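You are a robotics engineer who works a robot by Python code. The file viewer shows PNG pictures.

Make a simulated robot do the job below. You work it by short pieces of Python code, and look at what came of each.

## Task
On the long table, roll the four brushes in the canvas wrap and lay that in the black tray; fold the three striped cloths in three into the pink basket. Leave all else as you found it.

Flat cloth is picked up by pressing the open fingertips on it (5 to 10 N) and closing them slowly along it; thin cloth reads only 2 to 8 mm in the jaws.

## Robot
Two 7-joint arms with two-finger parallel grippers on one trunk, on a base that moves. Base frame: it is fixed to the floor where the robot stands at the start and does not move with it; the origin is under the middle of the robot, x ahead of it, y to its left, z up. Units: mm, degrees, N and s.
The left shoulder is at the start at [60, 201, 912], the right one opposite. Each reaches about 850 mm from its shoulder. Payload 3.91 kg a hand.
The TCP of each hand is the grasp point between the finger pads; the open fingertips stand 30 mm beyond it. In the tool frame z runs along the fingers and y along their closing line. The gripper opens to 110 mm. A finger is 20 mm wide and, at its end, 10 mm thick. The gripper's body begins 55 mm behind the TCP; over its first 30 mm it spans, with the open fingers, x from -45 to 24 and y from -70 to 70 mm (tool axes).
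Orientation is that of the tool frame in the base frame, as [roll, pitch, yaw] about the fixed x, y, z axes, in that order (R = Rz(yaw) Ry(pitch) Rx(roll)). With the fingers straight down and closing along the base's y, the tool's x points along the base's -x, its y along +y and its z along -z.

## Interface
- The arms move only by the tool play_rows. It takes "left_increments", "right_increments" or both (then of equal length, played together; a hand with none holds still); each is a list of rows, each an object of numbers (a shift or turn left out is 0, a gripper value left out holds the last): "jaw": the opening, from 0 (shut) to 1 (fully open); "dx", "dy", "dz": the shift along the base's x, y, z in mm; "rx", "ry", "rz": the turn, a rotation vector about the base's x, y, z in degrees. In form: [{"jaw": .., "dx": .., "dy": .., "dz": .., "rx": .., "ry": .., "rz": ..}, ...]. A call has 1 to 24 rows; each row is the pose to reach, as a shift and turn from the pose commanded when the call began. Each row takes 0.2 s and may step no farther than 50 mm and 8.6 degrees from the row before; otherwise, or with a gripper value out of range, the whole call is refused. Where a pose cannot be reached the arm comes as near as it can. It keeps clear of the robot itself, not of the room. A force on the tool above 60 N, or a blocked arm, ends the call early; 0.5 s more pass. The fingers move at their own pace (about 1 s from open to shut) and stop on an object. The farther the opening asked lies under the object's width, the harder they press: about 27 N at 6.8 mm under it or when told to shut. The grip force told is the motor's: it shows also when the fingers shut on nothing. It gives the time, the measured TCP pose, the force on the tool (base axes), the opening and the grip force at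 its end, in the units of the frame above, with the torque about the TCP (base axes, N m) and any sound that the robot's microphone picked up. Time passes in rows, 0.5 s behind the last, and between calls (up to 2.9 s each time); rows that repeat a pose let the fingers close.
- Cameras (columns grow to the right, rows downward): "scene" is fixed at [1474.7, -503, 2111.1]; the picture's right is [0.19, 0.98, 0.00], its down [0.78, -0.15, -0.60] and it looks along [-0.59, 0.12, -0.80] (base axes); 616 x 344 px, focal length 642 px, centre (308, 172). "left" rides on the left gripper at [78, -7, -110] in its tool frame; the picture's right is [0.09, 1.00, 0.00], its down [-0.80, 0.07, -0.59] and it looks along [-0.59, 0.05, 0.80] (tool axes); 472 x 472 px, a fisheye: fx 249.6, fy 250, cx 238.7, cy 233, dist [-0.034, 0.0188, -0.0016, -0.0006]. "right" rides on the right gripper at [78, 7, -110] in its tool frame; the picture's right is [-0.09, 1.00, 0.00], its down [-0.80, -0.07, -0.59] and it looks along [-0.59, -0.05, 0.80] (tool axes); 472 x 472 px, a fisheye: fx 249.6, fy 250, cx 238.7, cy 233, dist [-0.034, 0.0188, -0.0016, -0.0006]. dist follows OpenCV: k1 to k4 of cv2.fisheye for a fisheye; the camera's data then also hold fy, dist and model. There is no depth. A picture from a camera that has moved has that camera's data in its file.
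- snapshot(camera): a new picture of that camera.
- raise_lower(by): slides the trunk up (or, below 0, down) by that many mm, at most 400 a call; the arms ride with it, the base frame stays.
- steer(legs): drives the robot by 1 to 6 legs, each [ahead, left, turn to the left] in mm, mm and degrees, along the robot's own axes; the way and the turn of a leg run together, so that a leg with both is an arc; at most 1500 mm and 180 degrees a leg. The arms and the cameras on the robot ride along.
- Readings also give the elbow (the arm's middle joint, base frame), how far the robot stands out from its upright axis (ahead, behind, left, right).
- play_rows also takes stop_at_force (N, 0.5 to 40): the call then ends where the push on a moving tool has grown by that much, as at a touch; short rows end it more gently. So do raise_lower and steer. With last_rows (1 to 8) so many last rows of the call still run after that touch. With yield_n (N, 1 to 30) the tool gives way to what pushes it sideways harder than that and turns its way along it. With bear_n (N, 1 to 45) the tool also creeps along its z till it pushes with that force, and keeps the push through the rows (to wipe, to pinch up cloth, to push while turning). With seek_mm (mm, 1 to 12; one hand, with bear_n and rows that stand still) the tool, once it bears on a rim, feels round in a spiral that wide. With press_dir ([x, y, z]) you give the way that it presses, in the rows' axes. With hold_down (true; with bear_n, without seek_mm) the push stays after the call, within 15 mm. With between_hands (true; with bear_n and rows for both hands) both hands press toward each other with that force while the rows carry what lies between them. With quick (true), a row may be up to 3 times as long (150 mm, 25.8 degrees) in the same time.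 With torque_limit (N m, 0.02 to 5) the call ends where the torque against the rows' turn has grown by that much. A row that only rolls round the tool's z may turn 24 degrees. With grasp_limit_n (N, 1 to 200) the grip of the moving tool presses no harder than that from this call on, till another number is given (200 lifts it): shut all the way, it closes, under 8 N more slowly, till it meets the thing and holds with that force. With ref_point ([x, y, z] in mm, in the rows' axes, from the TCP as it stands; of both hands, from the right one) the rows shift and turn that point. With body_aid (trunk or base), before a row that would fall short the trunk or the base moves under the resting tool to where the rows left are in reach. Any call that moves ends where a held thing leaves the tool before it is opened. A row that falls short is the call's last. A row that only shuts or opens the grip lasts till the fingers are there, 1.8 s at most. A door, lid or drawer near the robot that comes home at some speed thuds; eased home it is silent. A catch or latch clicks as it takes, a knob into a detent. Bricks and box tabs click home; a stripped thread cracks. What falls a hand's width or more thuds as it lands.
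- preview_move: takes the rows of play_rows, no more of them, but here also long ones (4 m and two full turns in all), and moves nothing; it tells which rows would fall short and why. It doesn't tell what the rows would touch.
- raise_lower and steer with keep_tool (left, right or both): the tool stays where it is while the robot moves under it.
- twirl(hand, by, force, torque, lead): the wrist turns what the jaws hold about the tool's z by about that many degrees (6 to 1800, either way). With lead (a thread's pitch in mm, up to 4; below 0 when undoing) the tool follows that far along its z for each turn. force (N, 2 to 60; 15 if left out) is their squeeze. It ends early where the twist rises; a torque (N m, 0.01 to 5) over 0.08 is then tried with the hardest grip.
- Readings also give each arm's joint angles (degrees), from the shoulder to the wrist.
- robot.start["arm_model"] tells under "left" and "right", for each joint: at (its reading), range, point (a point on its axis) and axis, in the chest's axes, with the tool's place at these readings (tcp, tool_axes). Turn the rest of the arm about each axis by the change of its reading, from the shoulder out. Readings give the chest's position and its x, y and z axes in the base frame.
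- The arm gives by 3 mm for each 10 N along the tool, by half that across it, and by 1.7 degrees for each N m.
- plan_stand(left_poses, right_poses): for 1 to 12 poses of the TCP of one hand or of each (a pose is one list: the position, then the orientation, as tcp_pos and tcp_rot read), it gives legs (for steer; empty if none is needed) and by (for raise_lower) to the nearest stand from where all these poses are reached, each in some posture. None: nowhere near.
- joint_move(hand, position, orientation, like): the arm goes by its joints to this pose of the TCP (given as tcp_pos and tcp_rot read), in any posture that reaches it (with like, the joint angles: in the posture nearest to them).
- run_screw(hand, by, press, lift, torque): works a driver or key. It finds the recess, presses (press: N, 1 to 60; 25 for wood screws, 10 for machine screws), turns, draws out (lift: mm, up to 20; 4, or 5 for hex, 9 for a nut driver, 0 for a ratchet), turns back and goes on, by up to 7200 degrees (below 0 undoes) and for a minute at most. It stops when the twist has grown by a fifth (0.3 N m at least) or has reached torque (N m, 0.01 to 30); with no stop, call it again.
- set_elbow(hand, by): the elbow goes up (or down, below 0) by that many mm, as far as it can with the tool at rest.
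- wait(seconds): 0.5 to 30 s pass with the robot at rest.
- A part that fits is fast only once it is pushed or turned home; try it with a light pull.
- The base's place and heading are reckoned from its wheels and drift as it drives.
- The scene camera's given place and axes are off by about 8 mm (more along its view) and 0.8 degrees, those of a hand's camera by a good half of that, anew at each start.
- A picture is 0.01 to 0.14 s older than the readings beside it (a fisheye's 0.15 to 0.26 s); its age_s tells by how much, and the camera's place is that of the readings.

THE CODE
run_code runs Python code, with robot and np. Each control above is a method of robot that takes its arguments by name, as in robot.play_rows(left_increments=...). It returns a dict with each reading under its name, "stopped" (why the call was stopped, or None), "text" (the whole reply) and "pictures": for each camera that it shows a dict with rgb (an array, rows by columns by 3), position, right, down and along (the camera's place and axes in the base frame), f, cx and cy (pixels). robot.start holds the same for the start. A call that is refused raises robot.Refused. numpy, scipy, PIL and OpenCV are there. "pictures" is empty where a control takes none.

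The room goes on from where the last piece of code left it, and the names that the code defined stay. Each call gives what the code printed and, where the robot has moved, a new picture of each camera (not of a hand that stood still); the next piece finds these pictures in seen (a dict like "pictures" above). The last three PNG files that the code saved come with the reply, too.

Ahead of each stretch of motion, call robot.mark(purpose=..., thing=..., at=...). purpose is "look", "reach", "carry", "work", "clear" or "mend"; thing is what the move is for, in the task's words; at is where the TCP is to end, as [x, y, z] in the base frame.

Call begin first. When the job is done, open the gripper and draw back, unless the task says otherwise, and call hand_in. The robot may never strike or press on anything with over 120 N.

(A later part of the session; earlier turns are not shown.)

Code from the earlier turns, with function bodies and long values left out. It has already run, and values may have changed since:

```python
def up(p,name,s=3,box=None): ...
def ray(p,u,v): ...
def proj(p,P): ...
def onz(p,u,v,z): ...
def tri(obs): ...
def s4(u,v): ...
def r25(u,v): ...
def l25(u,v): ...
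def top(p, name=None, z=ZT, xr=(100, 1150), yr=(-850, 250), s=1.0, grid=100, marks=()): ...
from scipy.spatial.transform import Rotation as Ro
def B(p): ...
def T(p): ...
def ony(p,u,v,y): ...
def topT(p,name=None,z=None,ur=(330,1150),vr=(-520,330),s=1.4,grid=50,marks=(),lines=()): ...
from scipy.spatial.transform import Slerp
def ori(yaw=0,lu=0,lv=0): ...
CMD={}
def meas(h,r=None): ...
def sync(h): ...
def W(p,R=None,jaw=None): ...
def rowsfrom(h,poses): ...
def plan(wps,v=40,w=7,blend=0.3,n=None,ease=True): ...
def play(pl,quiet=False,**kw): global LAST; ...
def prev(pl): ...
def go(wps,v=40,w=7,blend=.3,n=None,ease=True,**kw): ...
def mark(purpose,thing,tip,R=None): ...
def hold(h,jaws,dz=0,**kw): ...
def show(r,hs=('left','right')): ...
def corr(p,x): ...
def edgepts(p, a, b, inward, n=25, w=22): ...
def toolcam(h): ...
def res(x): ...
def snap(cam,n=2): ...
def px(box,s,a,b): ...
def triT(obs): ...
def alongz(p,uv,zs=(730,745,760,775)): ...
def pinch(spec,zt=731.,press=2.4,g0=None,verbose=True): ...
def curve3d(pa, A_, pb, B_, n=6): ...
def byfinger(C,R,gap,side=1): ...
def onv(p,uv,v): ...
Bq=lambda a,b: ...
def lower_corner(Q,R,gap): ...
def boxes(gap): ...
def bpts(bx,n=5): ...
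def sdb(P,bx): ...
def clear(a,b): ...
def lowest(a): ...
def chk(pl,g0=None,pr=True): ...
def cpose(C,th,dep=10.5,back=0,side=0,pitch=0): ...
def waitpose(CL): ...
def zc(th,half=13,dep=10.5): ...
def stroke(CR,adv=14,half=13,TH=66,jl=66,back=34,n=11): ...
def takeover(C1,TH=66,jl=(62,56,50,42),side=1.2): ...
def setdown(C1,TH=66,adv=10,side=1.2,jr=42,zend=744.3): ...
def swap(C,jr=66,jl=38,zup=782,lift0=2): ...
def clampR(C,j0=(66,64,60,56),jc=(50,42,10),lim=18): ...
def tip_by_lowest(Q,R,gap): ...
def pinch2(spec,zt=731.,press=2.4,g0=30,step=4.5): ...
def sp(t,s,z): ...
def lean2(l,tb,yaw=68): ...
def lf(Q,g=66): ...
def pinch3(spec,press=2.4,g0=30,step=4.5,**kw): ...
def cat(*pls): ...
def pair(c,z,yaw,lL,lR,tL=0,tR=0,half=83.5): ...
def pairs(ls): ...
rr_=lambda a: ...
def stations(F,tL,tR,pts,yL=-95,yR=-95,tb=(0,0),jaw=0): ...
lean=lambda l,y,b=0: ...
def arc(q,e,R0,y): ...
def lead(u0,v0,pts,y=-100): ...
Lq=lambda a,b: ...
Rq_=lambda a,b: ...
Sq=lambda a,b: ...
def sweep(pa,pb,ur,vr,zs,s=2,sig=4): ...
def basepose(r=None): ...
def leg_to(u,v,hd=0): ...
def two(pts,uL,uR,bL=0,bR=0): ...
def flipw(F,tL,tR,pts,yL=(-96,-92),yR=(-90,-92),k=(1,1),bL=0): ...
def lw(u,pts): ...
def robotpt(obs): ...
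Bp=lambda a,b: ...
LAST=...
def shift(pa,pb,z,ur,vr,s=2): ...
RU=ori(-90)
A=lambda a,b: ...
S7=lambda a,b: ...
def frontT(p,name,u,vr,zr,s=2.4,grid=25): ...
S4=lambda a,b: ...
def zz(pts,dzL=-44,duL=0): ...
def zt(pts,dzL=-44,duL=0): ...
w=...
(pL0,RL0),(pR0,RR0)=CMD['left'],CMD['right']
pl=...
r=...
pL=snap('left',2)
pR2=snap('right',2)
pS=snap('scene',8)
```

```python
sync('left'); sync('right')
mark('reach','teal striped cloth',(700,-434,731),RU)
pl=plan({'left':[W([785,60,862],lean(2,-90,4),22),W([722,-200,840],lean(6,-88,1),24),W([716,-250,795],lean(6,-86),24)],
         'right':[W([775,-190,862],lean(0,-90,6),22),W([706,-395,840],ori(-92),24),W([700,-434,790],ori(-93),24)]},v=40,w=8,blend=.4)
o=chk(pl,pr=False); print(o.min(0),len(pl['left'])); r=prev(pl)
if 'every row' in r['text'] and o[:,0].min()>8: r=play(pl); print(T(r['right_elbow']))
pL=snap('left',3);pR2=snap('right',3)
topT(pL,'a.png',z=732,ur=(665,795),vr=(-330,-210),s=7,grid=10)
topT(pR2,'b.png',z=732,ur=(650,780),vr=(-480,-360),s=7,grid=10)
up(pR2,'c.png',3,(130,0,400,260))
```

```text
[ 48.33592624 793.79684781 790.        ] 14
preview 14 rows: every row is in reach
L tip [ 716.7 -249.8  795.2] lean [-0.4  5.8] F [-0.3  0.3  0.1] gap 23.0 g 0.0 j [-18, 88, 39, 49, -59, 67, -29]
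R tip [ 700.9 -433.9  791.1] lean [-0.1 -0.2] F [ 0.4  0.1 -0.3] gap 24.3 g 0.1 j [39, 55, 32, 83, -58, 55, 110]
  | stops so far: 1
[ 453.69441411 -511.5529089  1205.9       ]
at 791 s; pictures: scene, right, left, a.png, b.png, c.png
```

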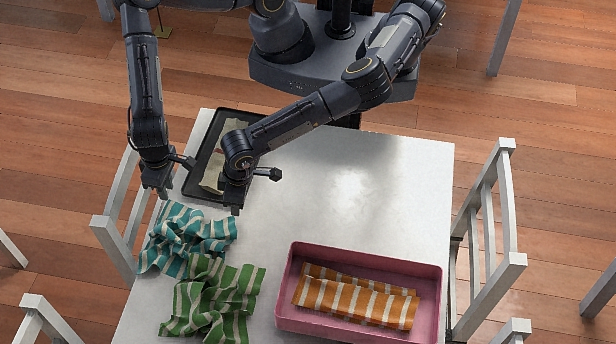

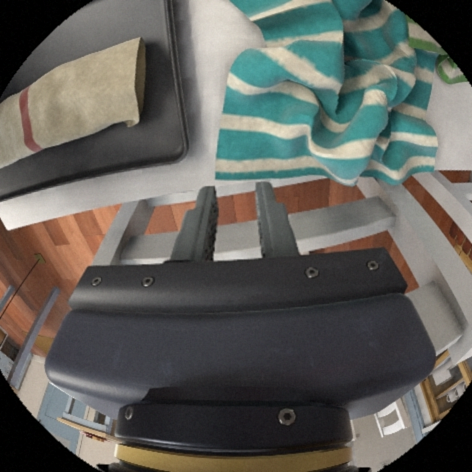

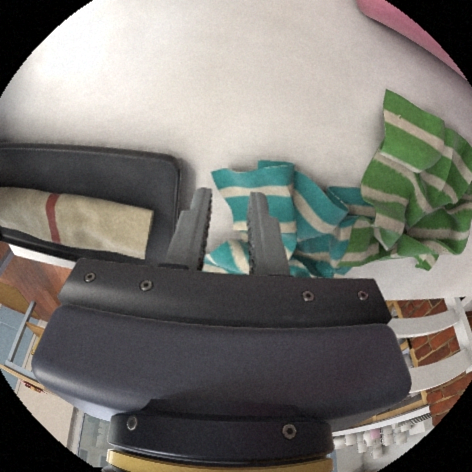

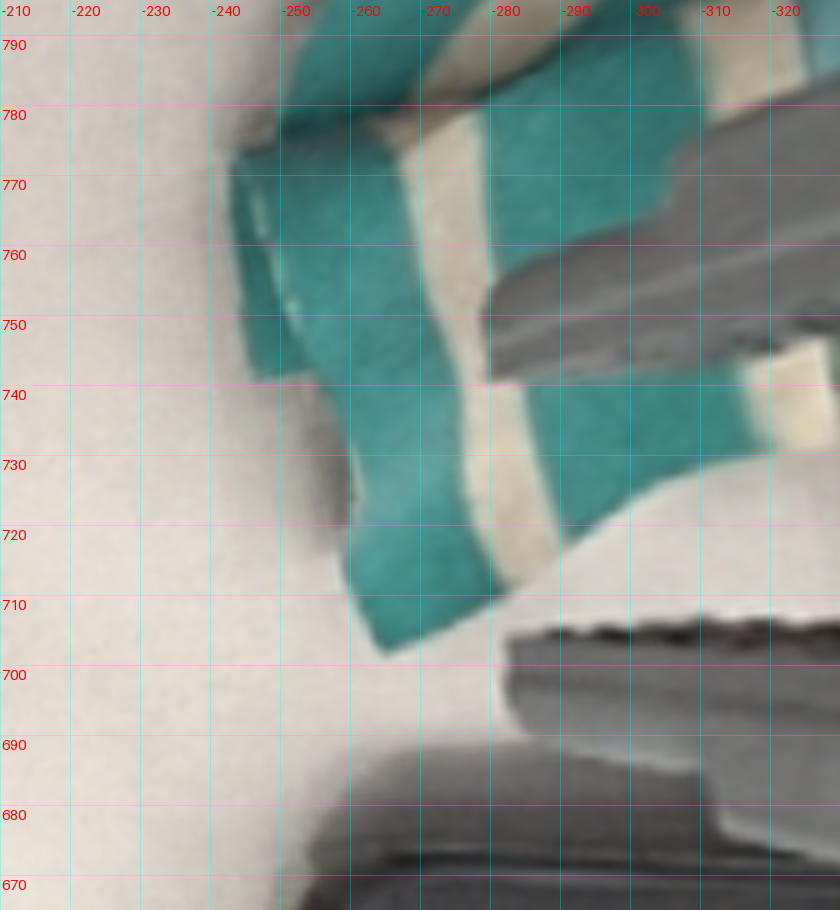

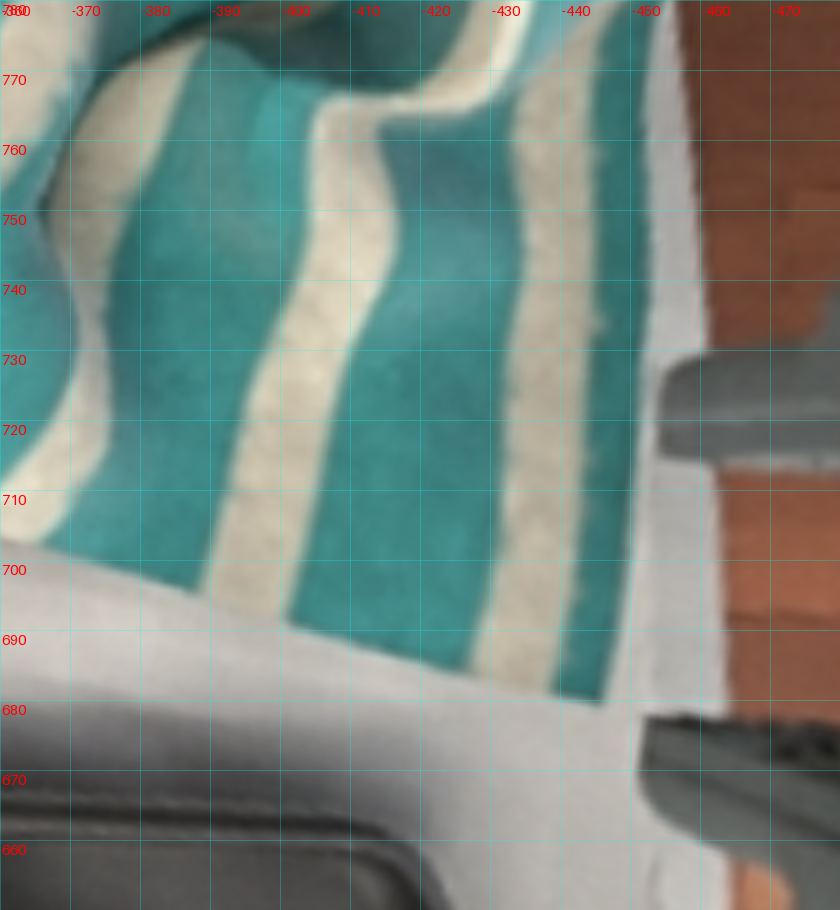

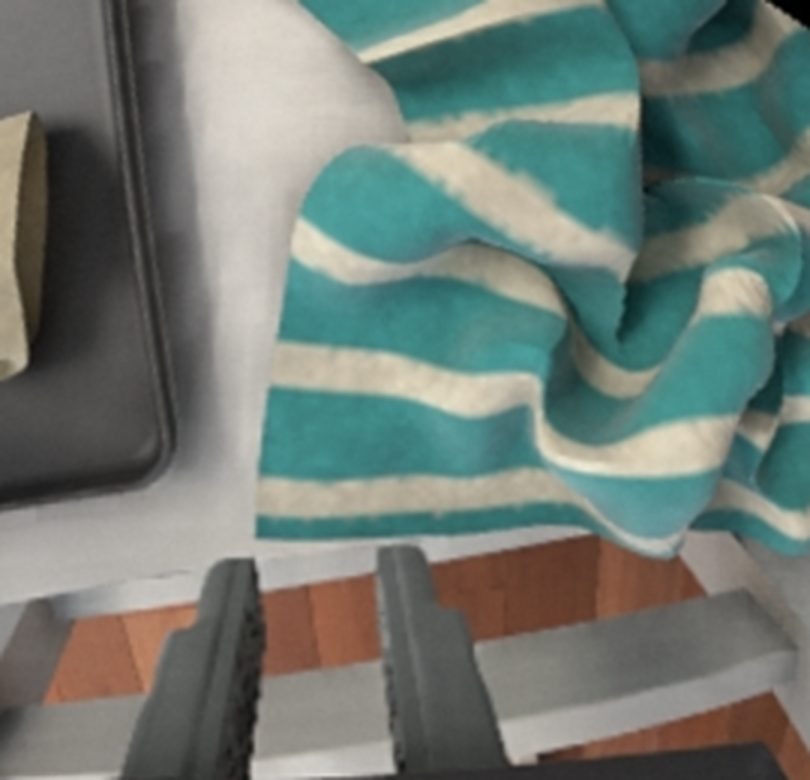

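```python
sync('left'); sync('right')
RLa=Ro.from_euler('z',20,degrees=True)*lean(4,-90); RRa=ori(-97)
ppL=pinch3({'left':(725,-267.5,731.6,RLa,0)},g0=20)['left']; ppR=pinch3({'right':(704,-437.5,731.,RRa,0)},g0=25)['right']
print(len(ppL),len(ppR))
pp={'left':ppL,'right':ppR}
pa=plan({'left':[W(ppL[0][0]+[0,3,36],RLa,20),W(ppL[0][0]+[0,0,9],RLa,20)],'right':[W(ppR[0][0]+[0,0,36],RRa,25),W(ppR[0][0]+[0,0,9],RRa,25)]},v=18,w=6,blend=.2)
o=chk(cat(pa,pp),pr=False); print(o.min(0)); r=prev(cat(pa,pp))
if 'every row' in r['text'] and o[:,0].min()>5:
    r=play(cat(pa,pp),grasp_limit_n=200)
    if min(r['left_finger_gap'],r['right_finger_gap'])>1.0:
        mark('carry','teal striped cloth',(700,-425,800),RU)
        pl=plan({'left':[W([724,-262,757],RLa,0),W([706,-226,805],lean(3,-84),0)],'right':[W([704,-435,757],RRa,0),W([700,-422,805],ori(-92),0)]},v=16,w=6,blend=.25)
        r=play(pl)
pL=snap('left',1);pR2=snap('right',1);pS=snap('scene',2)
up(pL,'a.png',4,(130,60,380,280)); up(pR2,'b.png',3,(80,0,400,280)); up(pS,'c.png',5,(110,150,290,320))
```

```text
7 8
[ 25.1906047  728.42243526 728.52      ]
preview 13 rows: every row is in reach
Traceback (most recent call last):
  File "code281", line 9, in <module>
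    r=play(cat(pa,pp),grasp_limit_n=200)
  File "code6", line 58, in play
    r=robot.play_rows(**args,**kw); LAST=r
Refused: give rows for one hand, or as many for the one as for the other
at 791 s; pictures: scene
```

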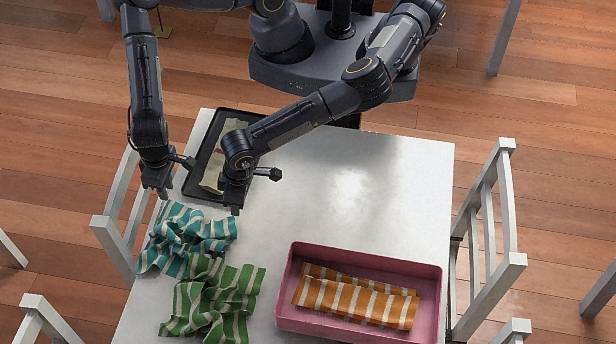

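```python
ppL=ppL[:3]+[(ppL[2][0]+[0,0,-.01],RLa,None)]+ppL[3:]
pp={'left':ppL,'right':ppR}
r=play(cat(pa,pp),grasp_limit_n=200)
if min(r['left_finger_gap'],r['right_finger_gap'])>1.0:
    mark('carry','teal striped cloth',(700,-425,800),RU)
    pl=plan({'left':[W([724,-262,757],RLa,0),W([706,-226,805],lean(3,-84),0)],'right':[W([704,-435,757],RRa,0),W([700,-422,805],ori(-92),0)]},v=16,w=6,blend=.25)
    r=play(pl)
pL=snap('left',1);pR2=snap('right',1);pS=snap('scene',2)
up(pL,'a.png',4,(130,60,380,280)); up(pR2,'b.png',3,(80,0,400,280)); up(pS,'c.png',5,(110,150,290,320))
```

```text
L tip [ 727.3 -267.8  732.6] lean [-1.4  3.6] F [1.5 0.7 6.6] gap 0.0 g 21.3 j [-23, 99, 35, 34, -58, 66, -17]
R tip [ 704.7 -437.7  731.5] lean [-0.2 -0.1] F [ 1.4 -0.1  6.8] gap 10.2 g 24.4 j [38, 62, 28, 79, -60, 50, 115]
  | stops so far: 1
at 796 s; pictures: scene, right, left, a.png, b.png, c.png
```

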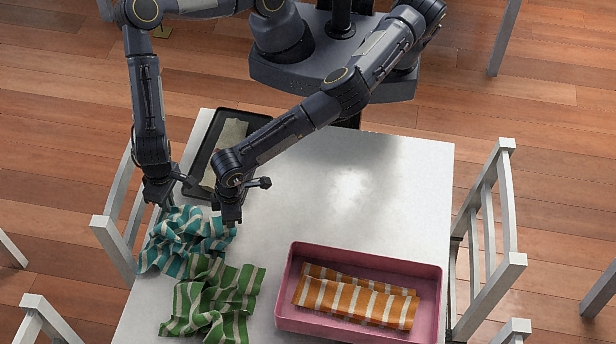

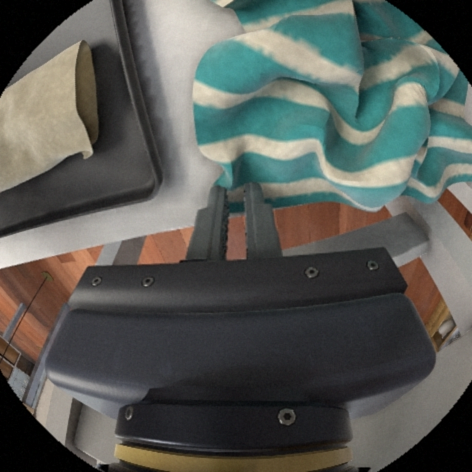

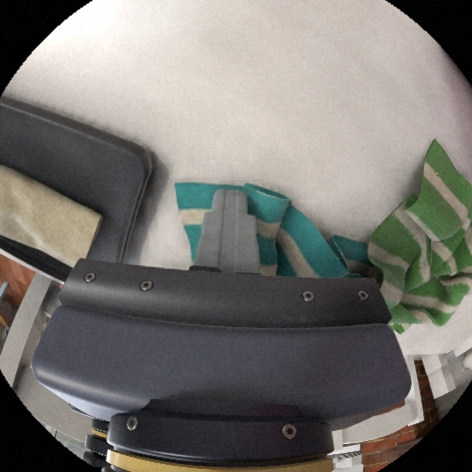

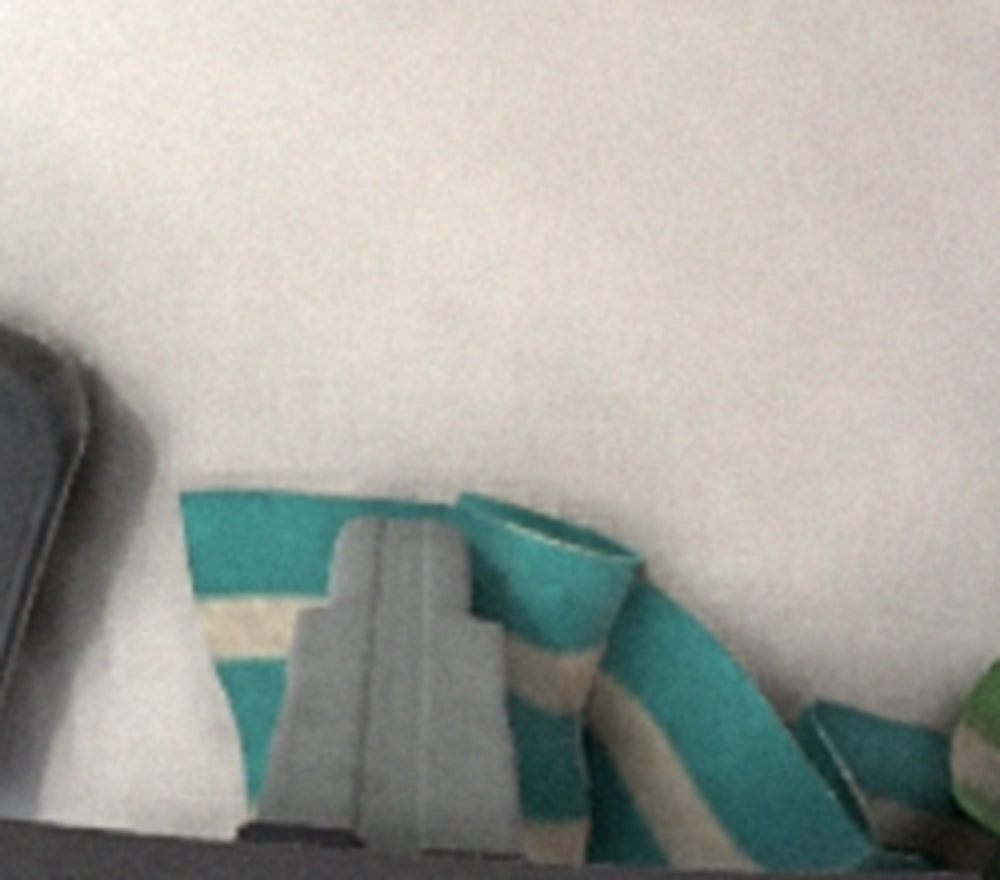

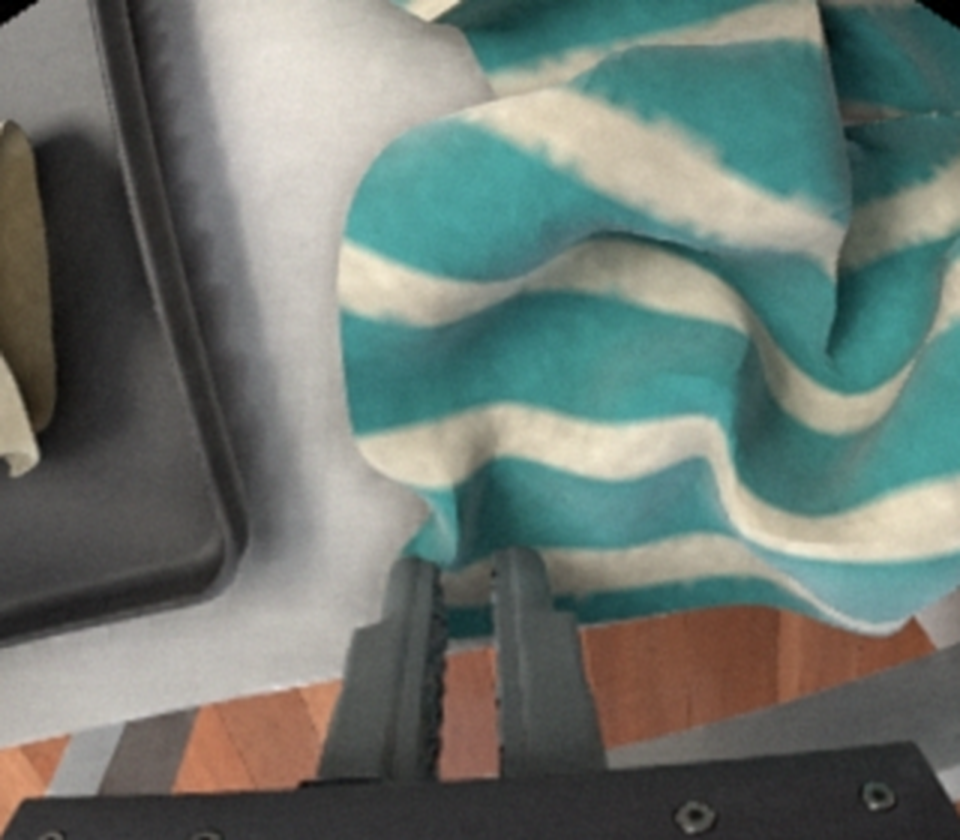

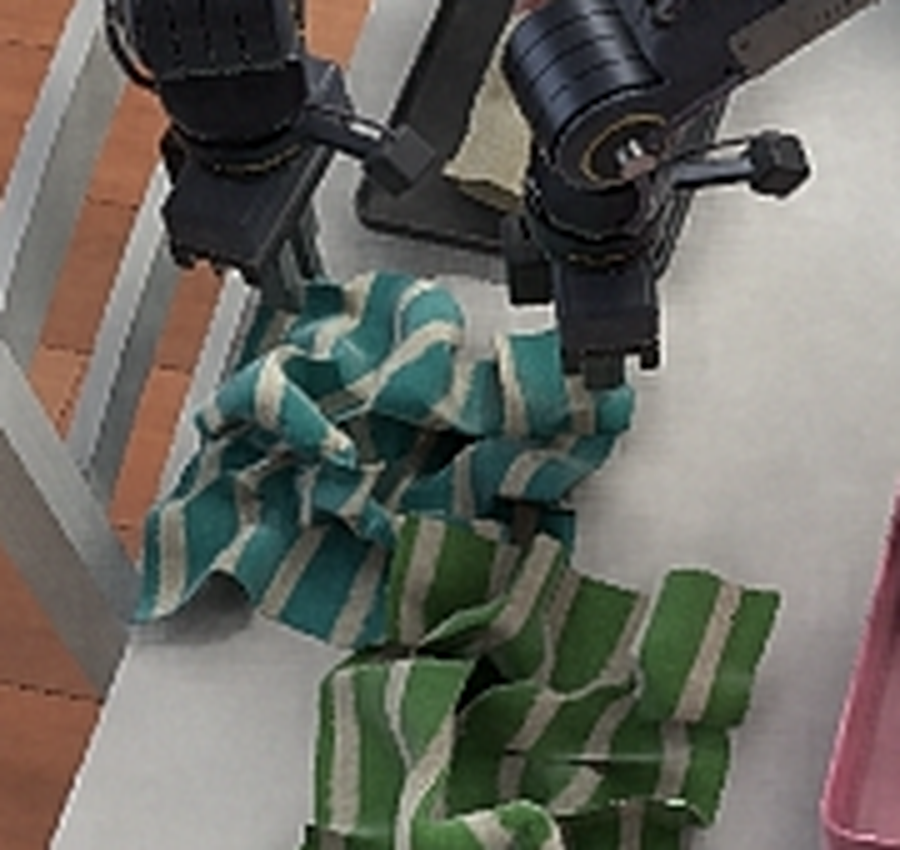

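```python
mark('mend','teal striped cloth',(720,-269,745),RLa)
pL0=CMD['left'][0]; pR0=CMD['right'][0]
pl={'left':[(np.r_[pL0[:2],734],RLa,None),(np.r_[pL0[:2]+[-3,0],742],RLa,20),(np.r_[pL0[:2]+[-6,1],750],RLa,34)],
    'right':[(np.r_[pR0[:2],732],RRa,0),(np.r_[pR0[:2],737],RRa,0),(np.r_[pR0[:2],745],RRa,0)]}
r=play(pl)
pL=snap('left',3);pR2=snap('right',2)
topT(pL,'a.png',z=732,ur=(665,795),vr=(-330,-210),s=7,grid=10); up(pR2,'b.png',4,(150,60,350,260))
```

```text
L tip [ 719.  -266.5  750. ] lean [-1.3  3.8] F [-0.2  0.5  0. ] gap 33.9 g 0.1 j [-22, 95, 36, 40, -59, 66, -14]
R tip [ 703.8 -437.7  745.3] lean [-0.  -0.1] F [ 0.3  0.6 -0.5] gap 10.2 g 23.5 j [38, 60, 28, 80, -59, 51, 115]
  | stops so far: 1
at 797 s; pictures: scene, right, left, a.png, b.png
```

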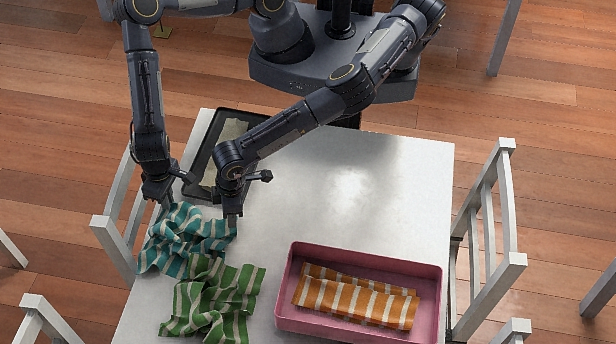

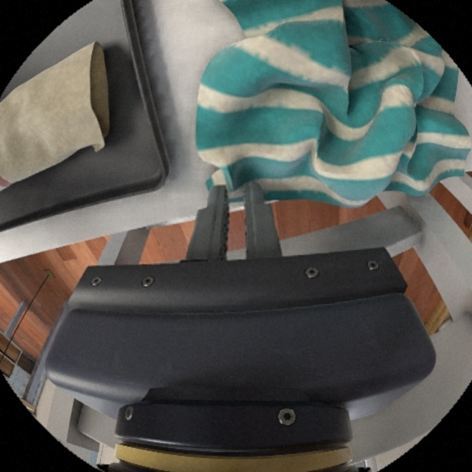

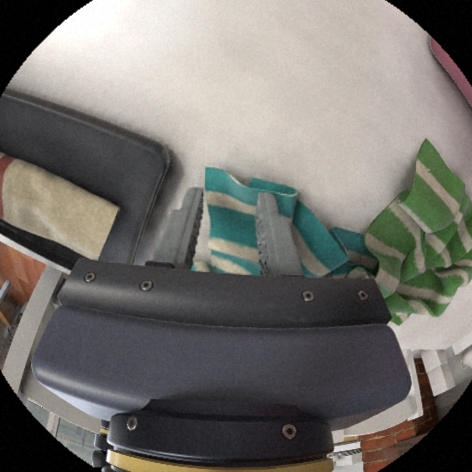

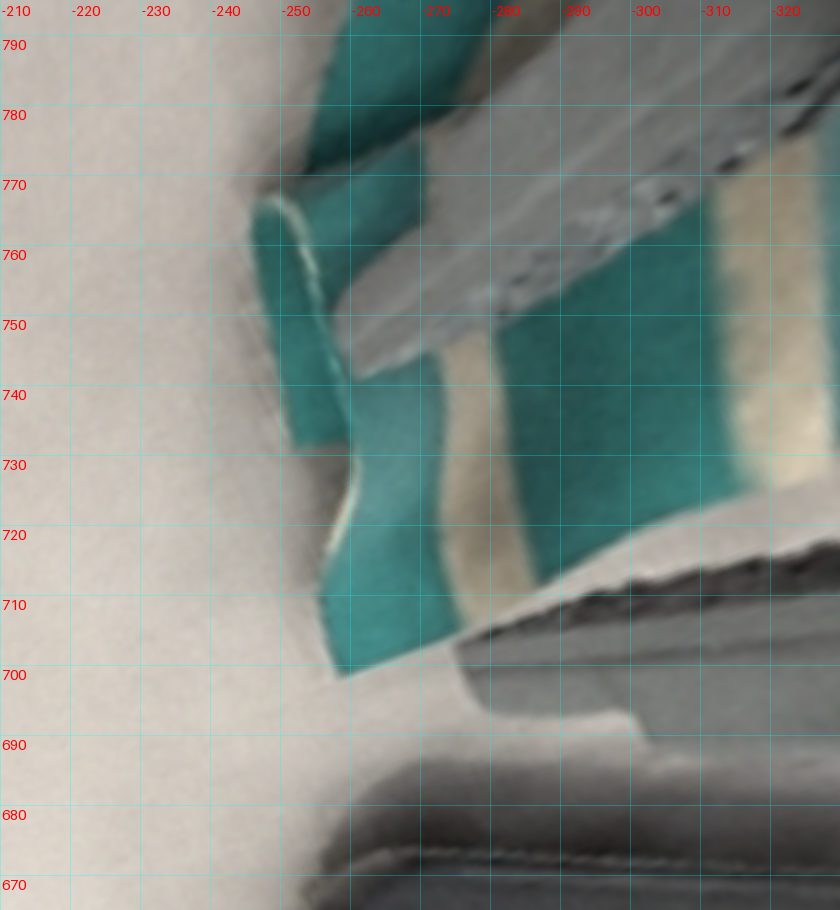

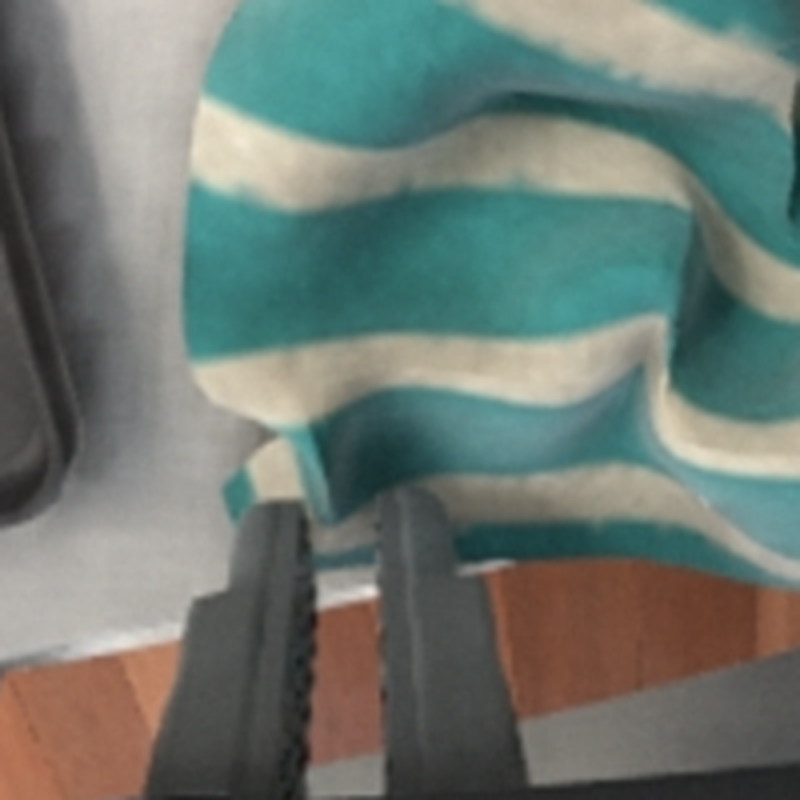

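```python
yaw=13; d=np.array([np.cos(np.radians(yaw)),np.sin(np.radians(yaw)),0])
N=np.array([698.5,-258.5,0])+11*d+11*np.array([d[1],-d[0],0])   # near finger's inner face
def Lp(g,b,dz,j):
    R_=Ro.from_euler('z',yaw,degrees=True)*lean(2,-90,b)
    c=N+g/2*d; c[2]=731.3+dz+(g/2+5)*np.sin(np.radians(b)); return (c,R_,j)
rows=[Lp(33,6,9,33),Lp(33,6,2,None),Lp(33,6,-.8,None),Lp(33,6,-2.4,None),Lp(28,5,-2.4,28),Lp(23,3.5,-2.4,23),Lp(18,1.5,-2.4,18),Lp(13,0,-2.4,13),Lp(11,0,-2.42,0),Lp(4,0,-2.44,0)]
r=prev({'left':rows})
if 'every row' in r['text']:
    r=play({'left':rows},grasp_limit_n=200)
    if r['left_finger_gap']>1.0:
        mark('carry','teal striped cloth',(700,-425,800),RU)
        p=CMD['left'][0]
        pl=plan({'left':[W(np.r_[p[:2]+[0,2],760],CMD['left'][1],0),W([700,-226,805],lean(3,-84),0)],'right':[W([703,-434,765],RRa,0),W([700,-422,805],ori(-92),0)]},v=16,w=6,blend=.25)
        r=play(pl)
pL=snap('left',1);pR2=snap('right',1);pS=snap('scene',2)
up(pL,'a.png',4,(130,60,380,280)); up(pR2,'b.png',3,(80,0,400,280)); up(pS,'c.png',5,(110,150,290,320))
```

```text
preview 10 rows: every row is in reach
Traceback (most recent call last):
  File "code284", line 9, in <module>
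    r=play({'left':rows},grasp_limit_n=200)
  File "code6", line 58, in play
    r=robot.play_rows(**args,**kw); LAST=r
Refused: row 1 steps farther than a row can; nothing moved
at 797 s; pictures: scene
```

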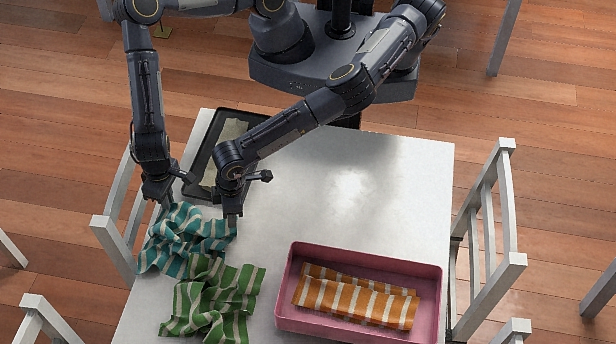

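```python
import inspect, linecache
ks=sorted([k for k in linecache.cache if k.startswith('code')],key=lambda s:int(s[4:]))
pL=snap('left',2);pR2=snap('right',2);pS=snap('scene',2)
topT(pL,'a.png',z=732,ur=(665,795),vr=(-330,-210),s=7,grid=10,marks=[r_[0] for r_ in rows[:1]]+[N]); up(pL,'b.png',2); topT(pS,'c.png',z=732,ur=(600,1100),vr=(-500,280),s=1.4)
print((rows[0][1]*CMD['left'][1].inv()).as_rotvec(degrees=True))
for r_ in rows: print(r_[0].round(1),r_[2])
```

```text
[ 3.62198858 -5.18794934 -6.88817029]
[ 727.8 -263.   742.5] 33
[ 727.8 -263.   735.5] None
[ 727.8 -263.   732.7] None
[ 727.8 -263.   731.1] None
[ 725.3 -263.6  730.6] 28
[ 722.9 -264.2  729.9] 23
[ 720.5 -264.7  729.3] 18
[ 718.  -265.3  728.9] 13
[ 717.1 -265.5  728.9] 0
[ 713.6 -266.3  728.9] 0
at 797 s; pictures: a.png, b.png, c.png
```

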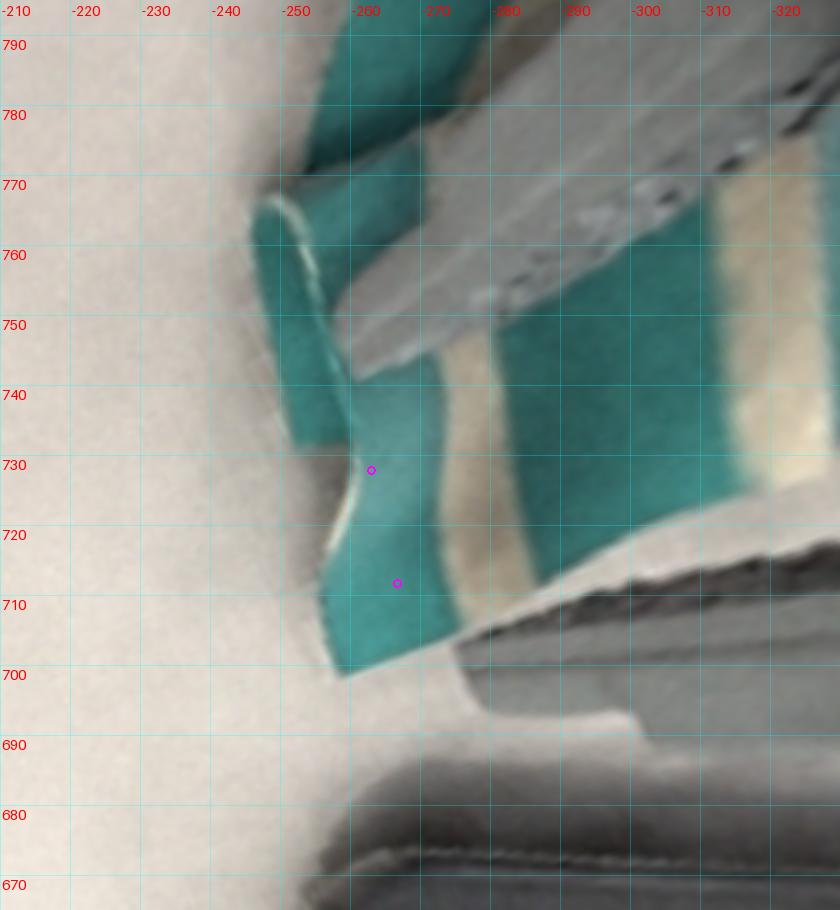

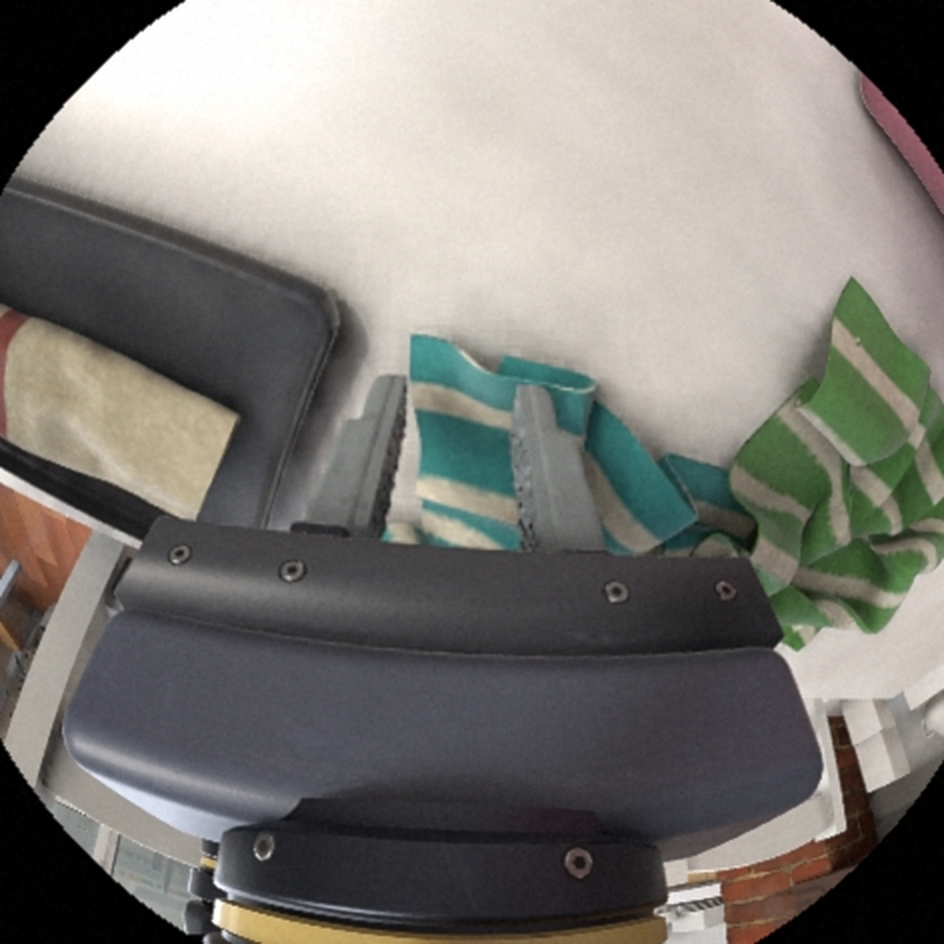

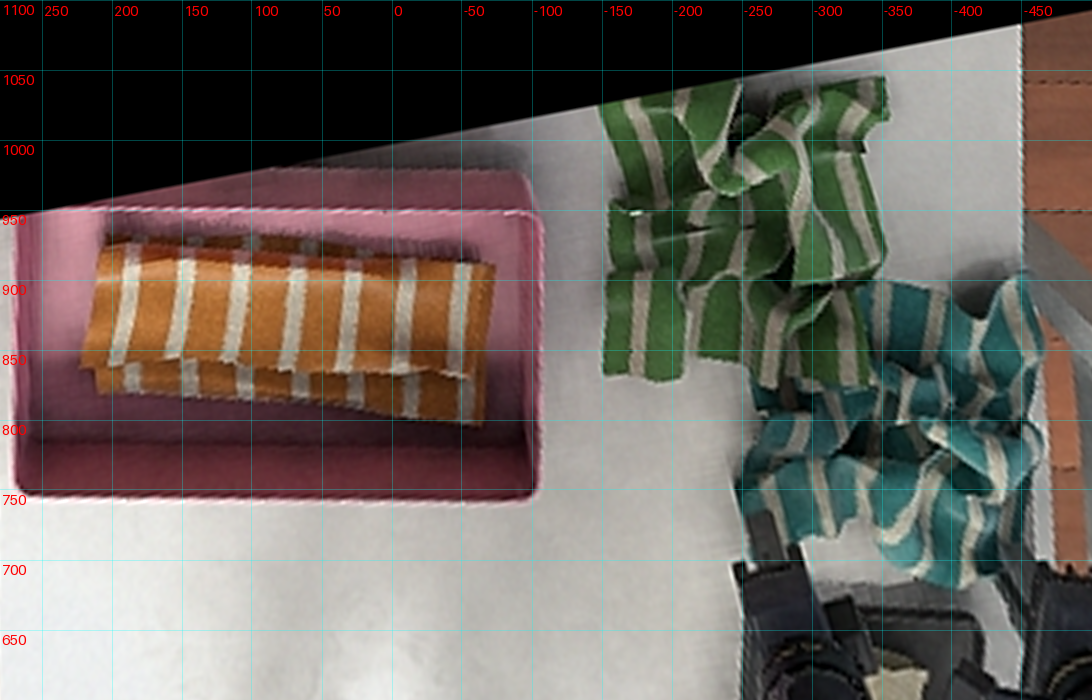

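```python
mark('mend','teal striped cloth',(714,-266,729),rows[-1][1])
p0,R0_=CMD['left']; Rm=Slerp([0,1],Ro.concatenate([R0_,rows[0][1]]))(0.55)
rows2=[((p0+rows[0][0])/2+[0,0,1.5],Rm,None)]+rows
r=play({'left':rows2},grasp_limit_n=200)
if r['left_finger_gap']>1.0:
    mark('carry','teal striped cloth',(700,-425,800),RU)
    p=CMD['left'][0]
    pl=plan({'left':[W(np.r_[p[:2]+[0,2],760],CMD['left'][1],0),W([700,-226,805],lean(3,-84),0)],'right':[W([703,-434,765],RRa,0),W([700,-422,805],ori(-92),0)]},v=16,w=6,blend=.25)
    r=play(pl)
pL=snap('left',1);pR2=snap('right',1);pS=snap('scene',2)
up(pL,'a.png',4,(130,60,380,280)); up(pR2,'b.png',3,(80,0,400,280)); up(pS,'c.png',5,(110,150,290,320))
```

```text
L tip [ 716.4 -266.8  732.9] lean [-0.6  2.2] F [2.  0.8 8. ] gap 0.0 g 21.0 j [-23, 98, 35, 36, -59, 67, -22]
R tip [ 703.5 -437.7  745. ] lean [-0.  -0.1] F [ 0.5  0.2 -0.7] gap 10.2 g 23.5 j [38, 60, 28, 80, -59, 51, 115]
  | stops so far: 1
at 800 s; pictures: scene, left, a.png, b.png, c.png
```

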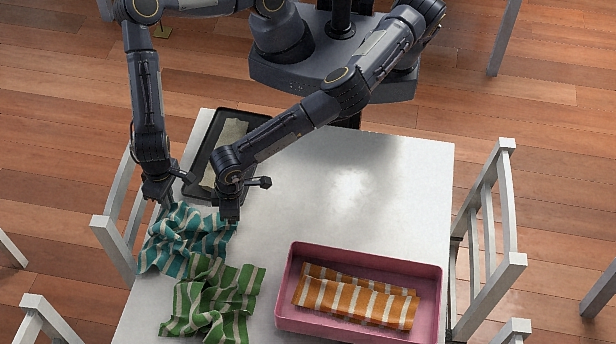

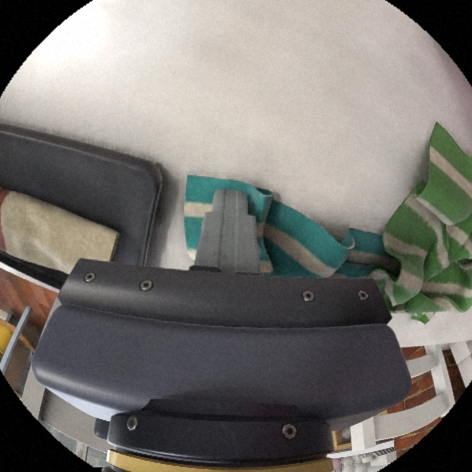

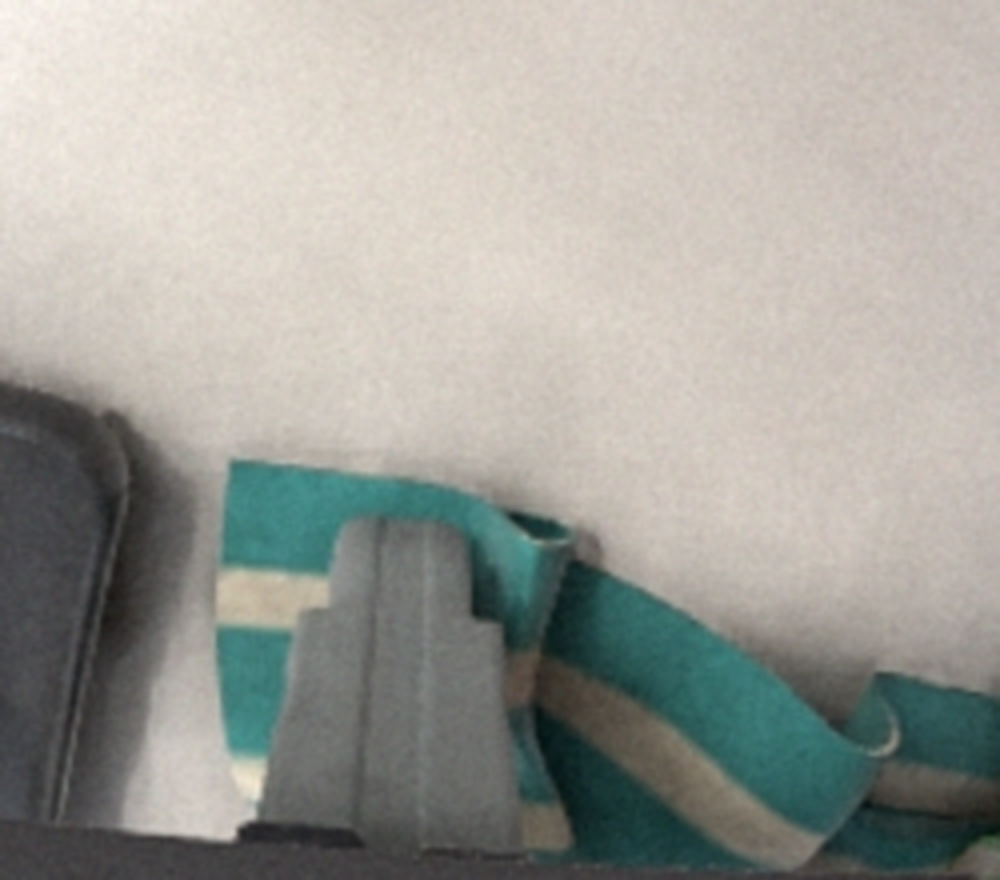

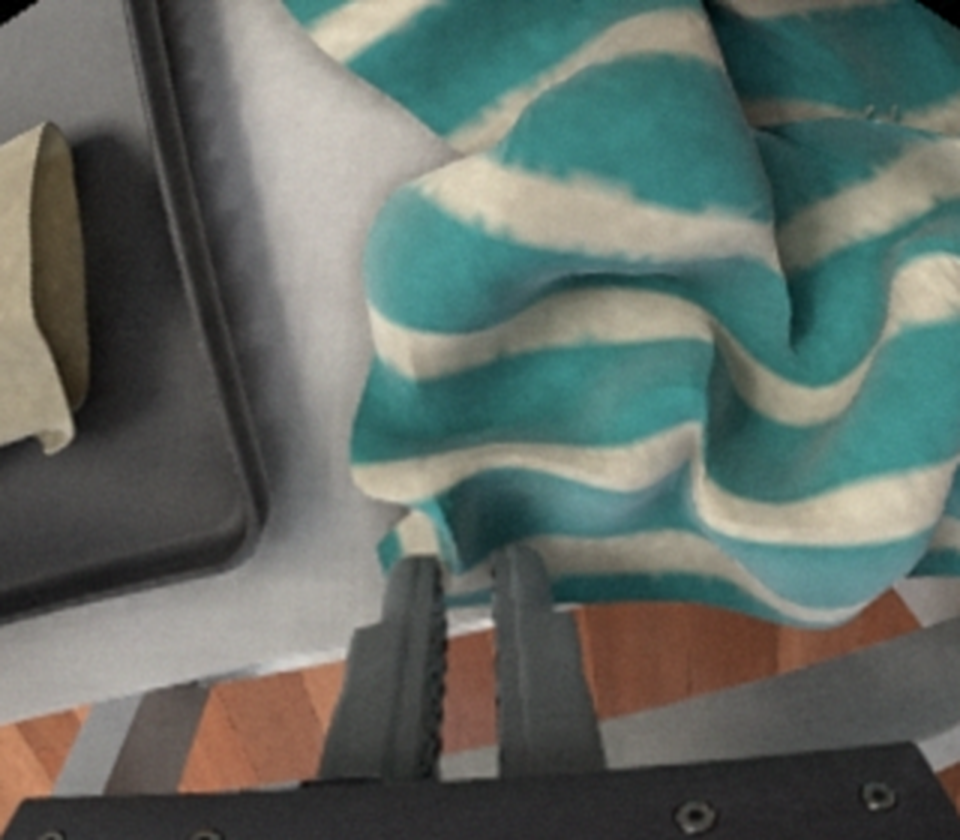

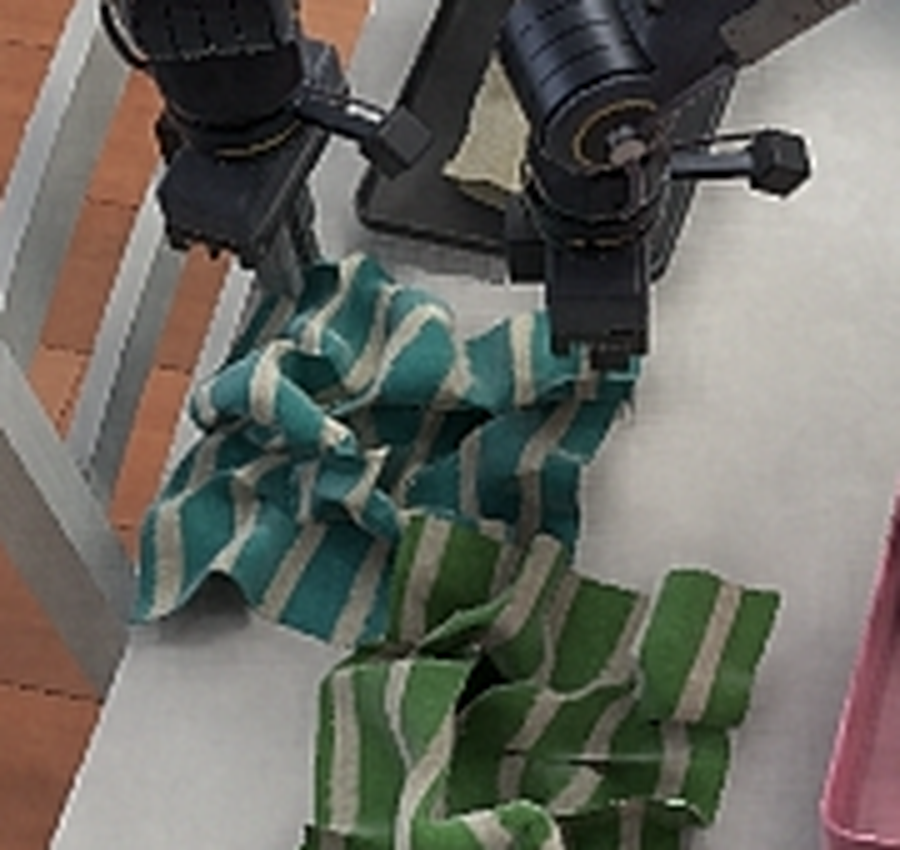

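```python
pL=snap('left',3)
topT(pL,'a.png',z=732,ur=(665,795),vr=(-330,-210),s=7,grid=10); up(pL,'b.png',7,(170,150,310,270))
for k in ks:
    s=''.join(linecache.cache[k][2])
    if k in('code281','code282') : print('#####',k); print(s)
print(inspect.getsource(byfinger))
print(LAST['text'])
```

```text
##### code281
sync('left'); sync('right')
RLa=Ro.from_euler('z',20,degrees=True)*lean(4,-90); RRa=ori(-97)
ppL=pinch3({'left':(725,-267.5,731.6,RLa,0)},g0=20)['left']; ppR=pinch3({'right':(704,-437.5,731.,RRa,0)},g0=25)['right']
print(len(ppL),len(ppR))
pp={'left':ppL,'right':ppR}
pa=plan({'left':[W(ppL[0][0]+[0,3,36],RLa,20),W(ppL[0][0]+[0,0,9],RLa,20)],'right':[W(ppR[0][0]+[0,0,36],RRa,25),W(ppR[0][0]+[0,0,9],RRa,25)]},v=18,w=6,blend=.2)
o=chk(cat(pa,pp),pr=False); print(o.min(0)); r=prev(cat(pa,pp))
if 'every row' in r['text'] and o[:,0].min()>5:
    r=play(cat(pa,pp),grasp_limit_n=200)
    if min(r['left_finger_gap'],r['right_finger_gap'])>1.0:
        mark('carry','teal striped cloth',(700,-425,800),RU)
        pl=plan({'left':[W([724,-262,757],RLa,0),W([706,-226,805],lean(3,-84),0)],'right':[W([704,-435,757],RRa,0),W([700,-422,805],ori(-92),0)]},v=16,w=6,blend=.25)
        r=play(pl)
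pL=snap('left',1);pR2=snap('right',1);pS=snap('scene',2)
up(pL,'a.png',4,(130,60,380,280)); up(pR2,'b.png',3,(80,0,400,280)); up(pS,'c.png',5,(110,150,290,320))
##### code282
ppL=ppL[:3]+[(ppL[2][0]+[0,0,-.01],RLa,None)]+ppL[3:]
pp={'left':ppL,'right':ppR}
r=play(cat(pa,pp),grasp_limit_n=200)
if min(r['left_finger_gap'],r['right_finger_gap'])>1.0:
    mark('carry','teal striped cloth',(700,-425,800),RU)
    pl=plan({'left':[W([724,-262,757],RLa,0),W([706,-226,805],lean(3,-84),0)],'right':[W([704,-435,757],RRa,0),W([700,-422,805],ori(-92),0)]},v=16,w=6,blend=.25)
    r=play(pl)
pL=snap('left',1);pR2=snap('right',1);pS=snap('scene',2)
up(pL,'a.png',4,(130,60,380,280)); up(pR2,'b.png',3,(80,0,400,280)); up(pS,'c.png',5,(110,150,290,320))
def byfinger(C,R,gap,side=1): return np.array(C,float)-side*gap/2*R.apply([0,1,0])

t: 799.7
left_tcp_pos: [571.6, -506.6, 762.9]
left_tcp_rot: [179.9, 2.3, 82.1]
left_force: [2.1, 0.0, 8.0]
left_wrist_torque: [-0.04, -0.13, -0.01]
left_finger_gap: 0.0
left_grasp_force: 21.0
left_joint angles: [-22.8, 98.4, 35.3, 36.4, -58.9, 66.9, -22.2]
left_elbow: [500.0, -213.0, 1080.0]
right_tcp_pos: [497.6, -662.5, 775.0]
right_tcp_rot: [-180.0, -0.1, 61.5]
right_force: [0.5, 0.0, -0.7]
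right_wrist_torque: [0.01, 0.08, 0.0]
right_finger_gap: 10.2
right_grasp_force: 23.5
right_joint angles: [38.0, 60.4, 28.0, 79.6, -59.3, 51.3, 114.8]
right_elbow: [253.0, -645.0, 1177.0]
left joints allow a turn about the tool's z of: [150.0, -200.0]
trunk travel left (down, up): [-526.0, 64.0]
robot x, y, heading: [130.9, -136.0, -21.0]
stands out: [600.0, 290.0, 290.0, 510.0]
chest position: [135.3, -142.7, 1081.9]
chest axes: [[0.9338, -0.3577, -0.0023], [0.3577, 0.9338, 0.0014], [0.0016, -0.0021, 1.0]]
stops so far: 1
at 800 s; pictures: a.png, b.png
```

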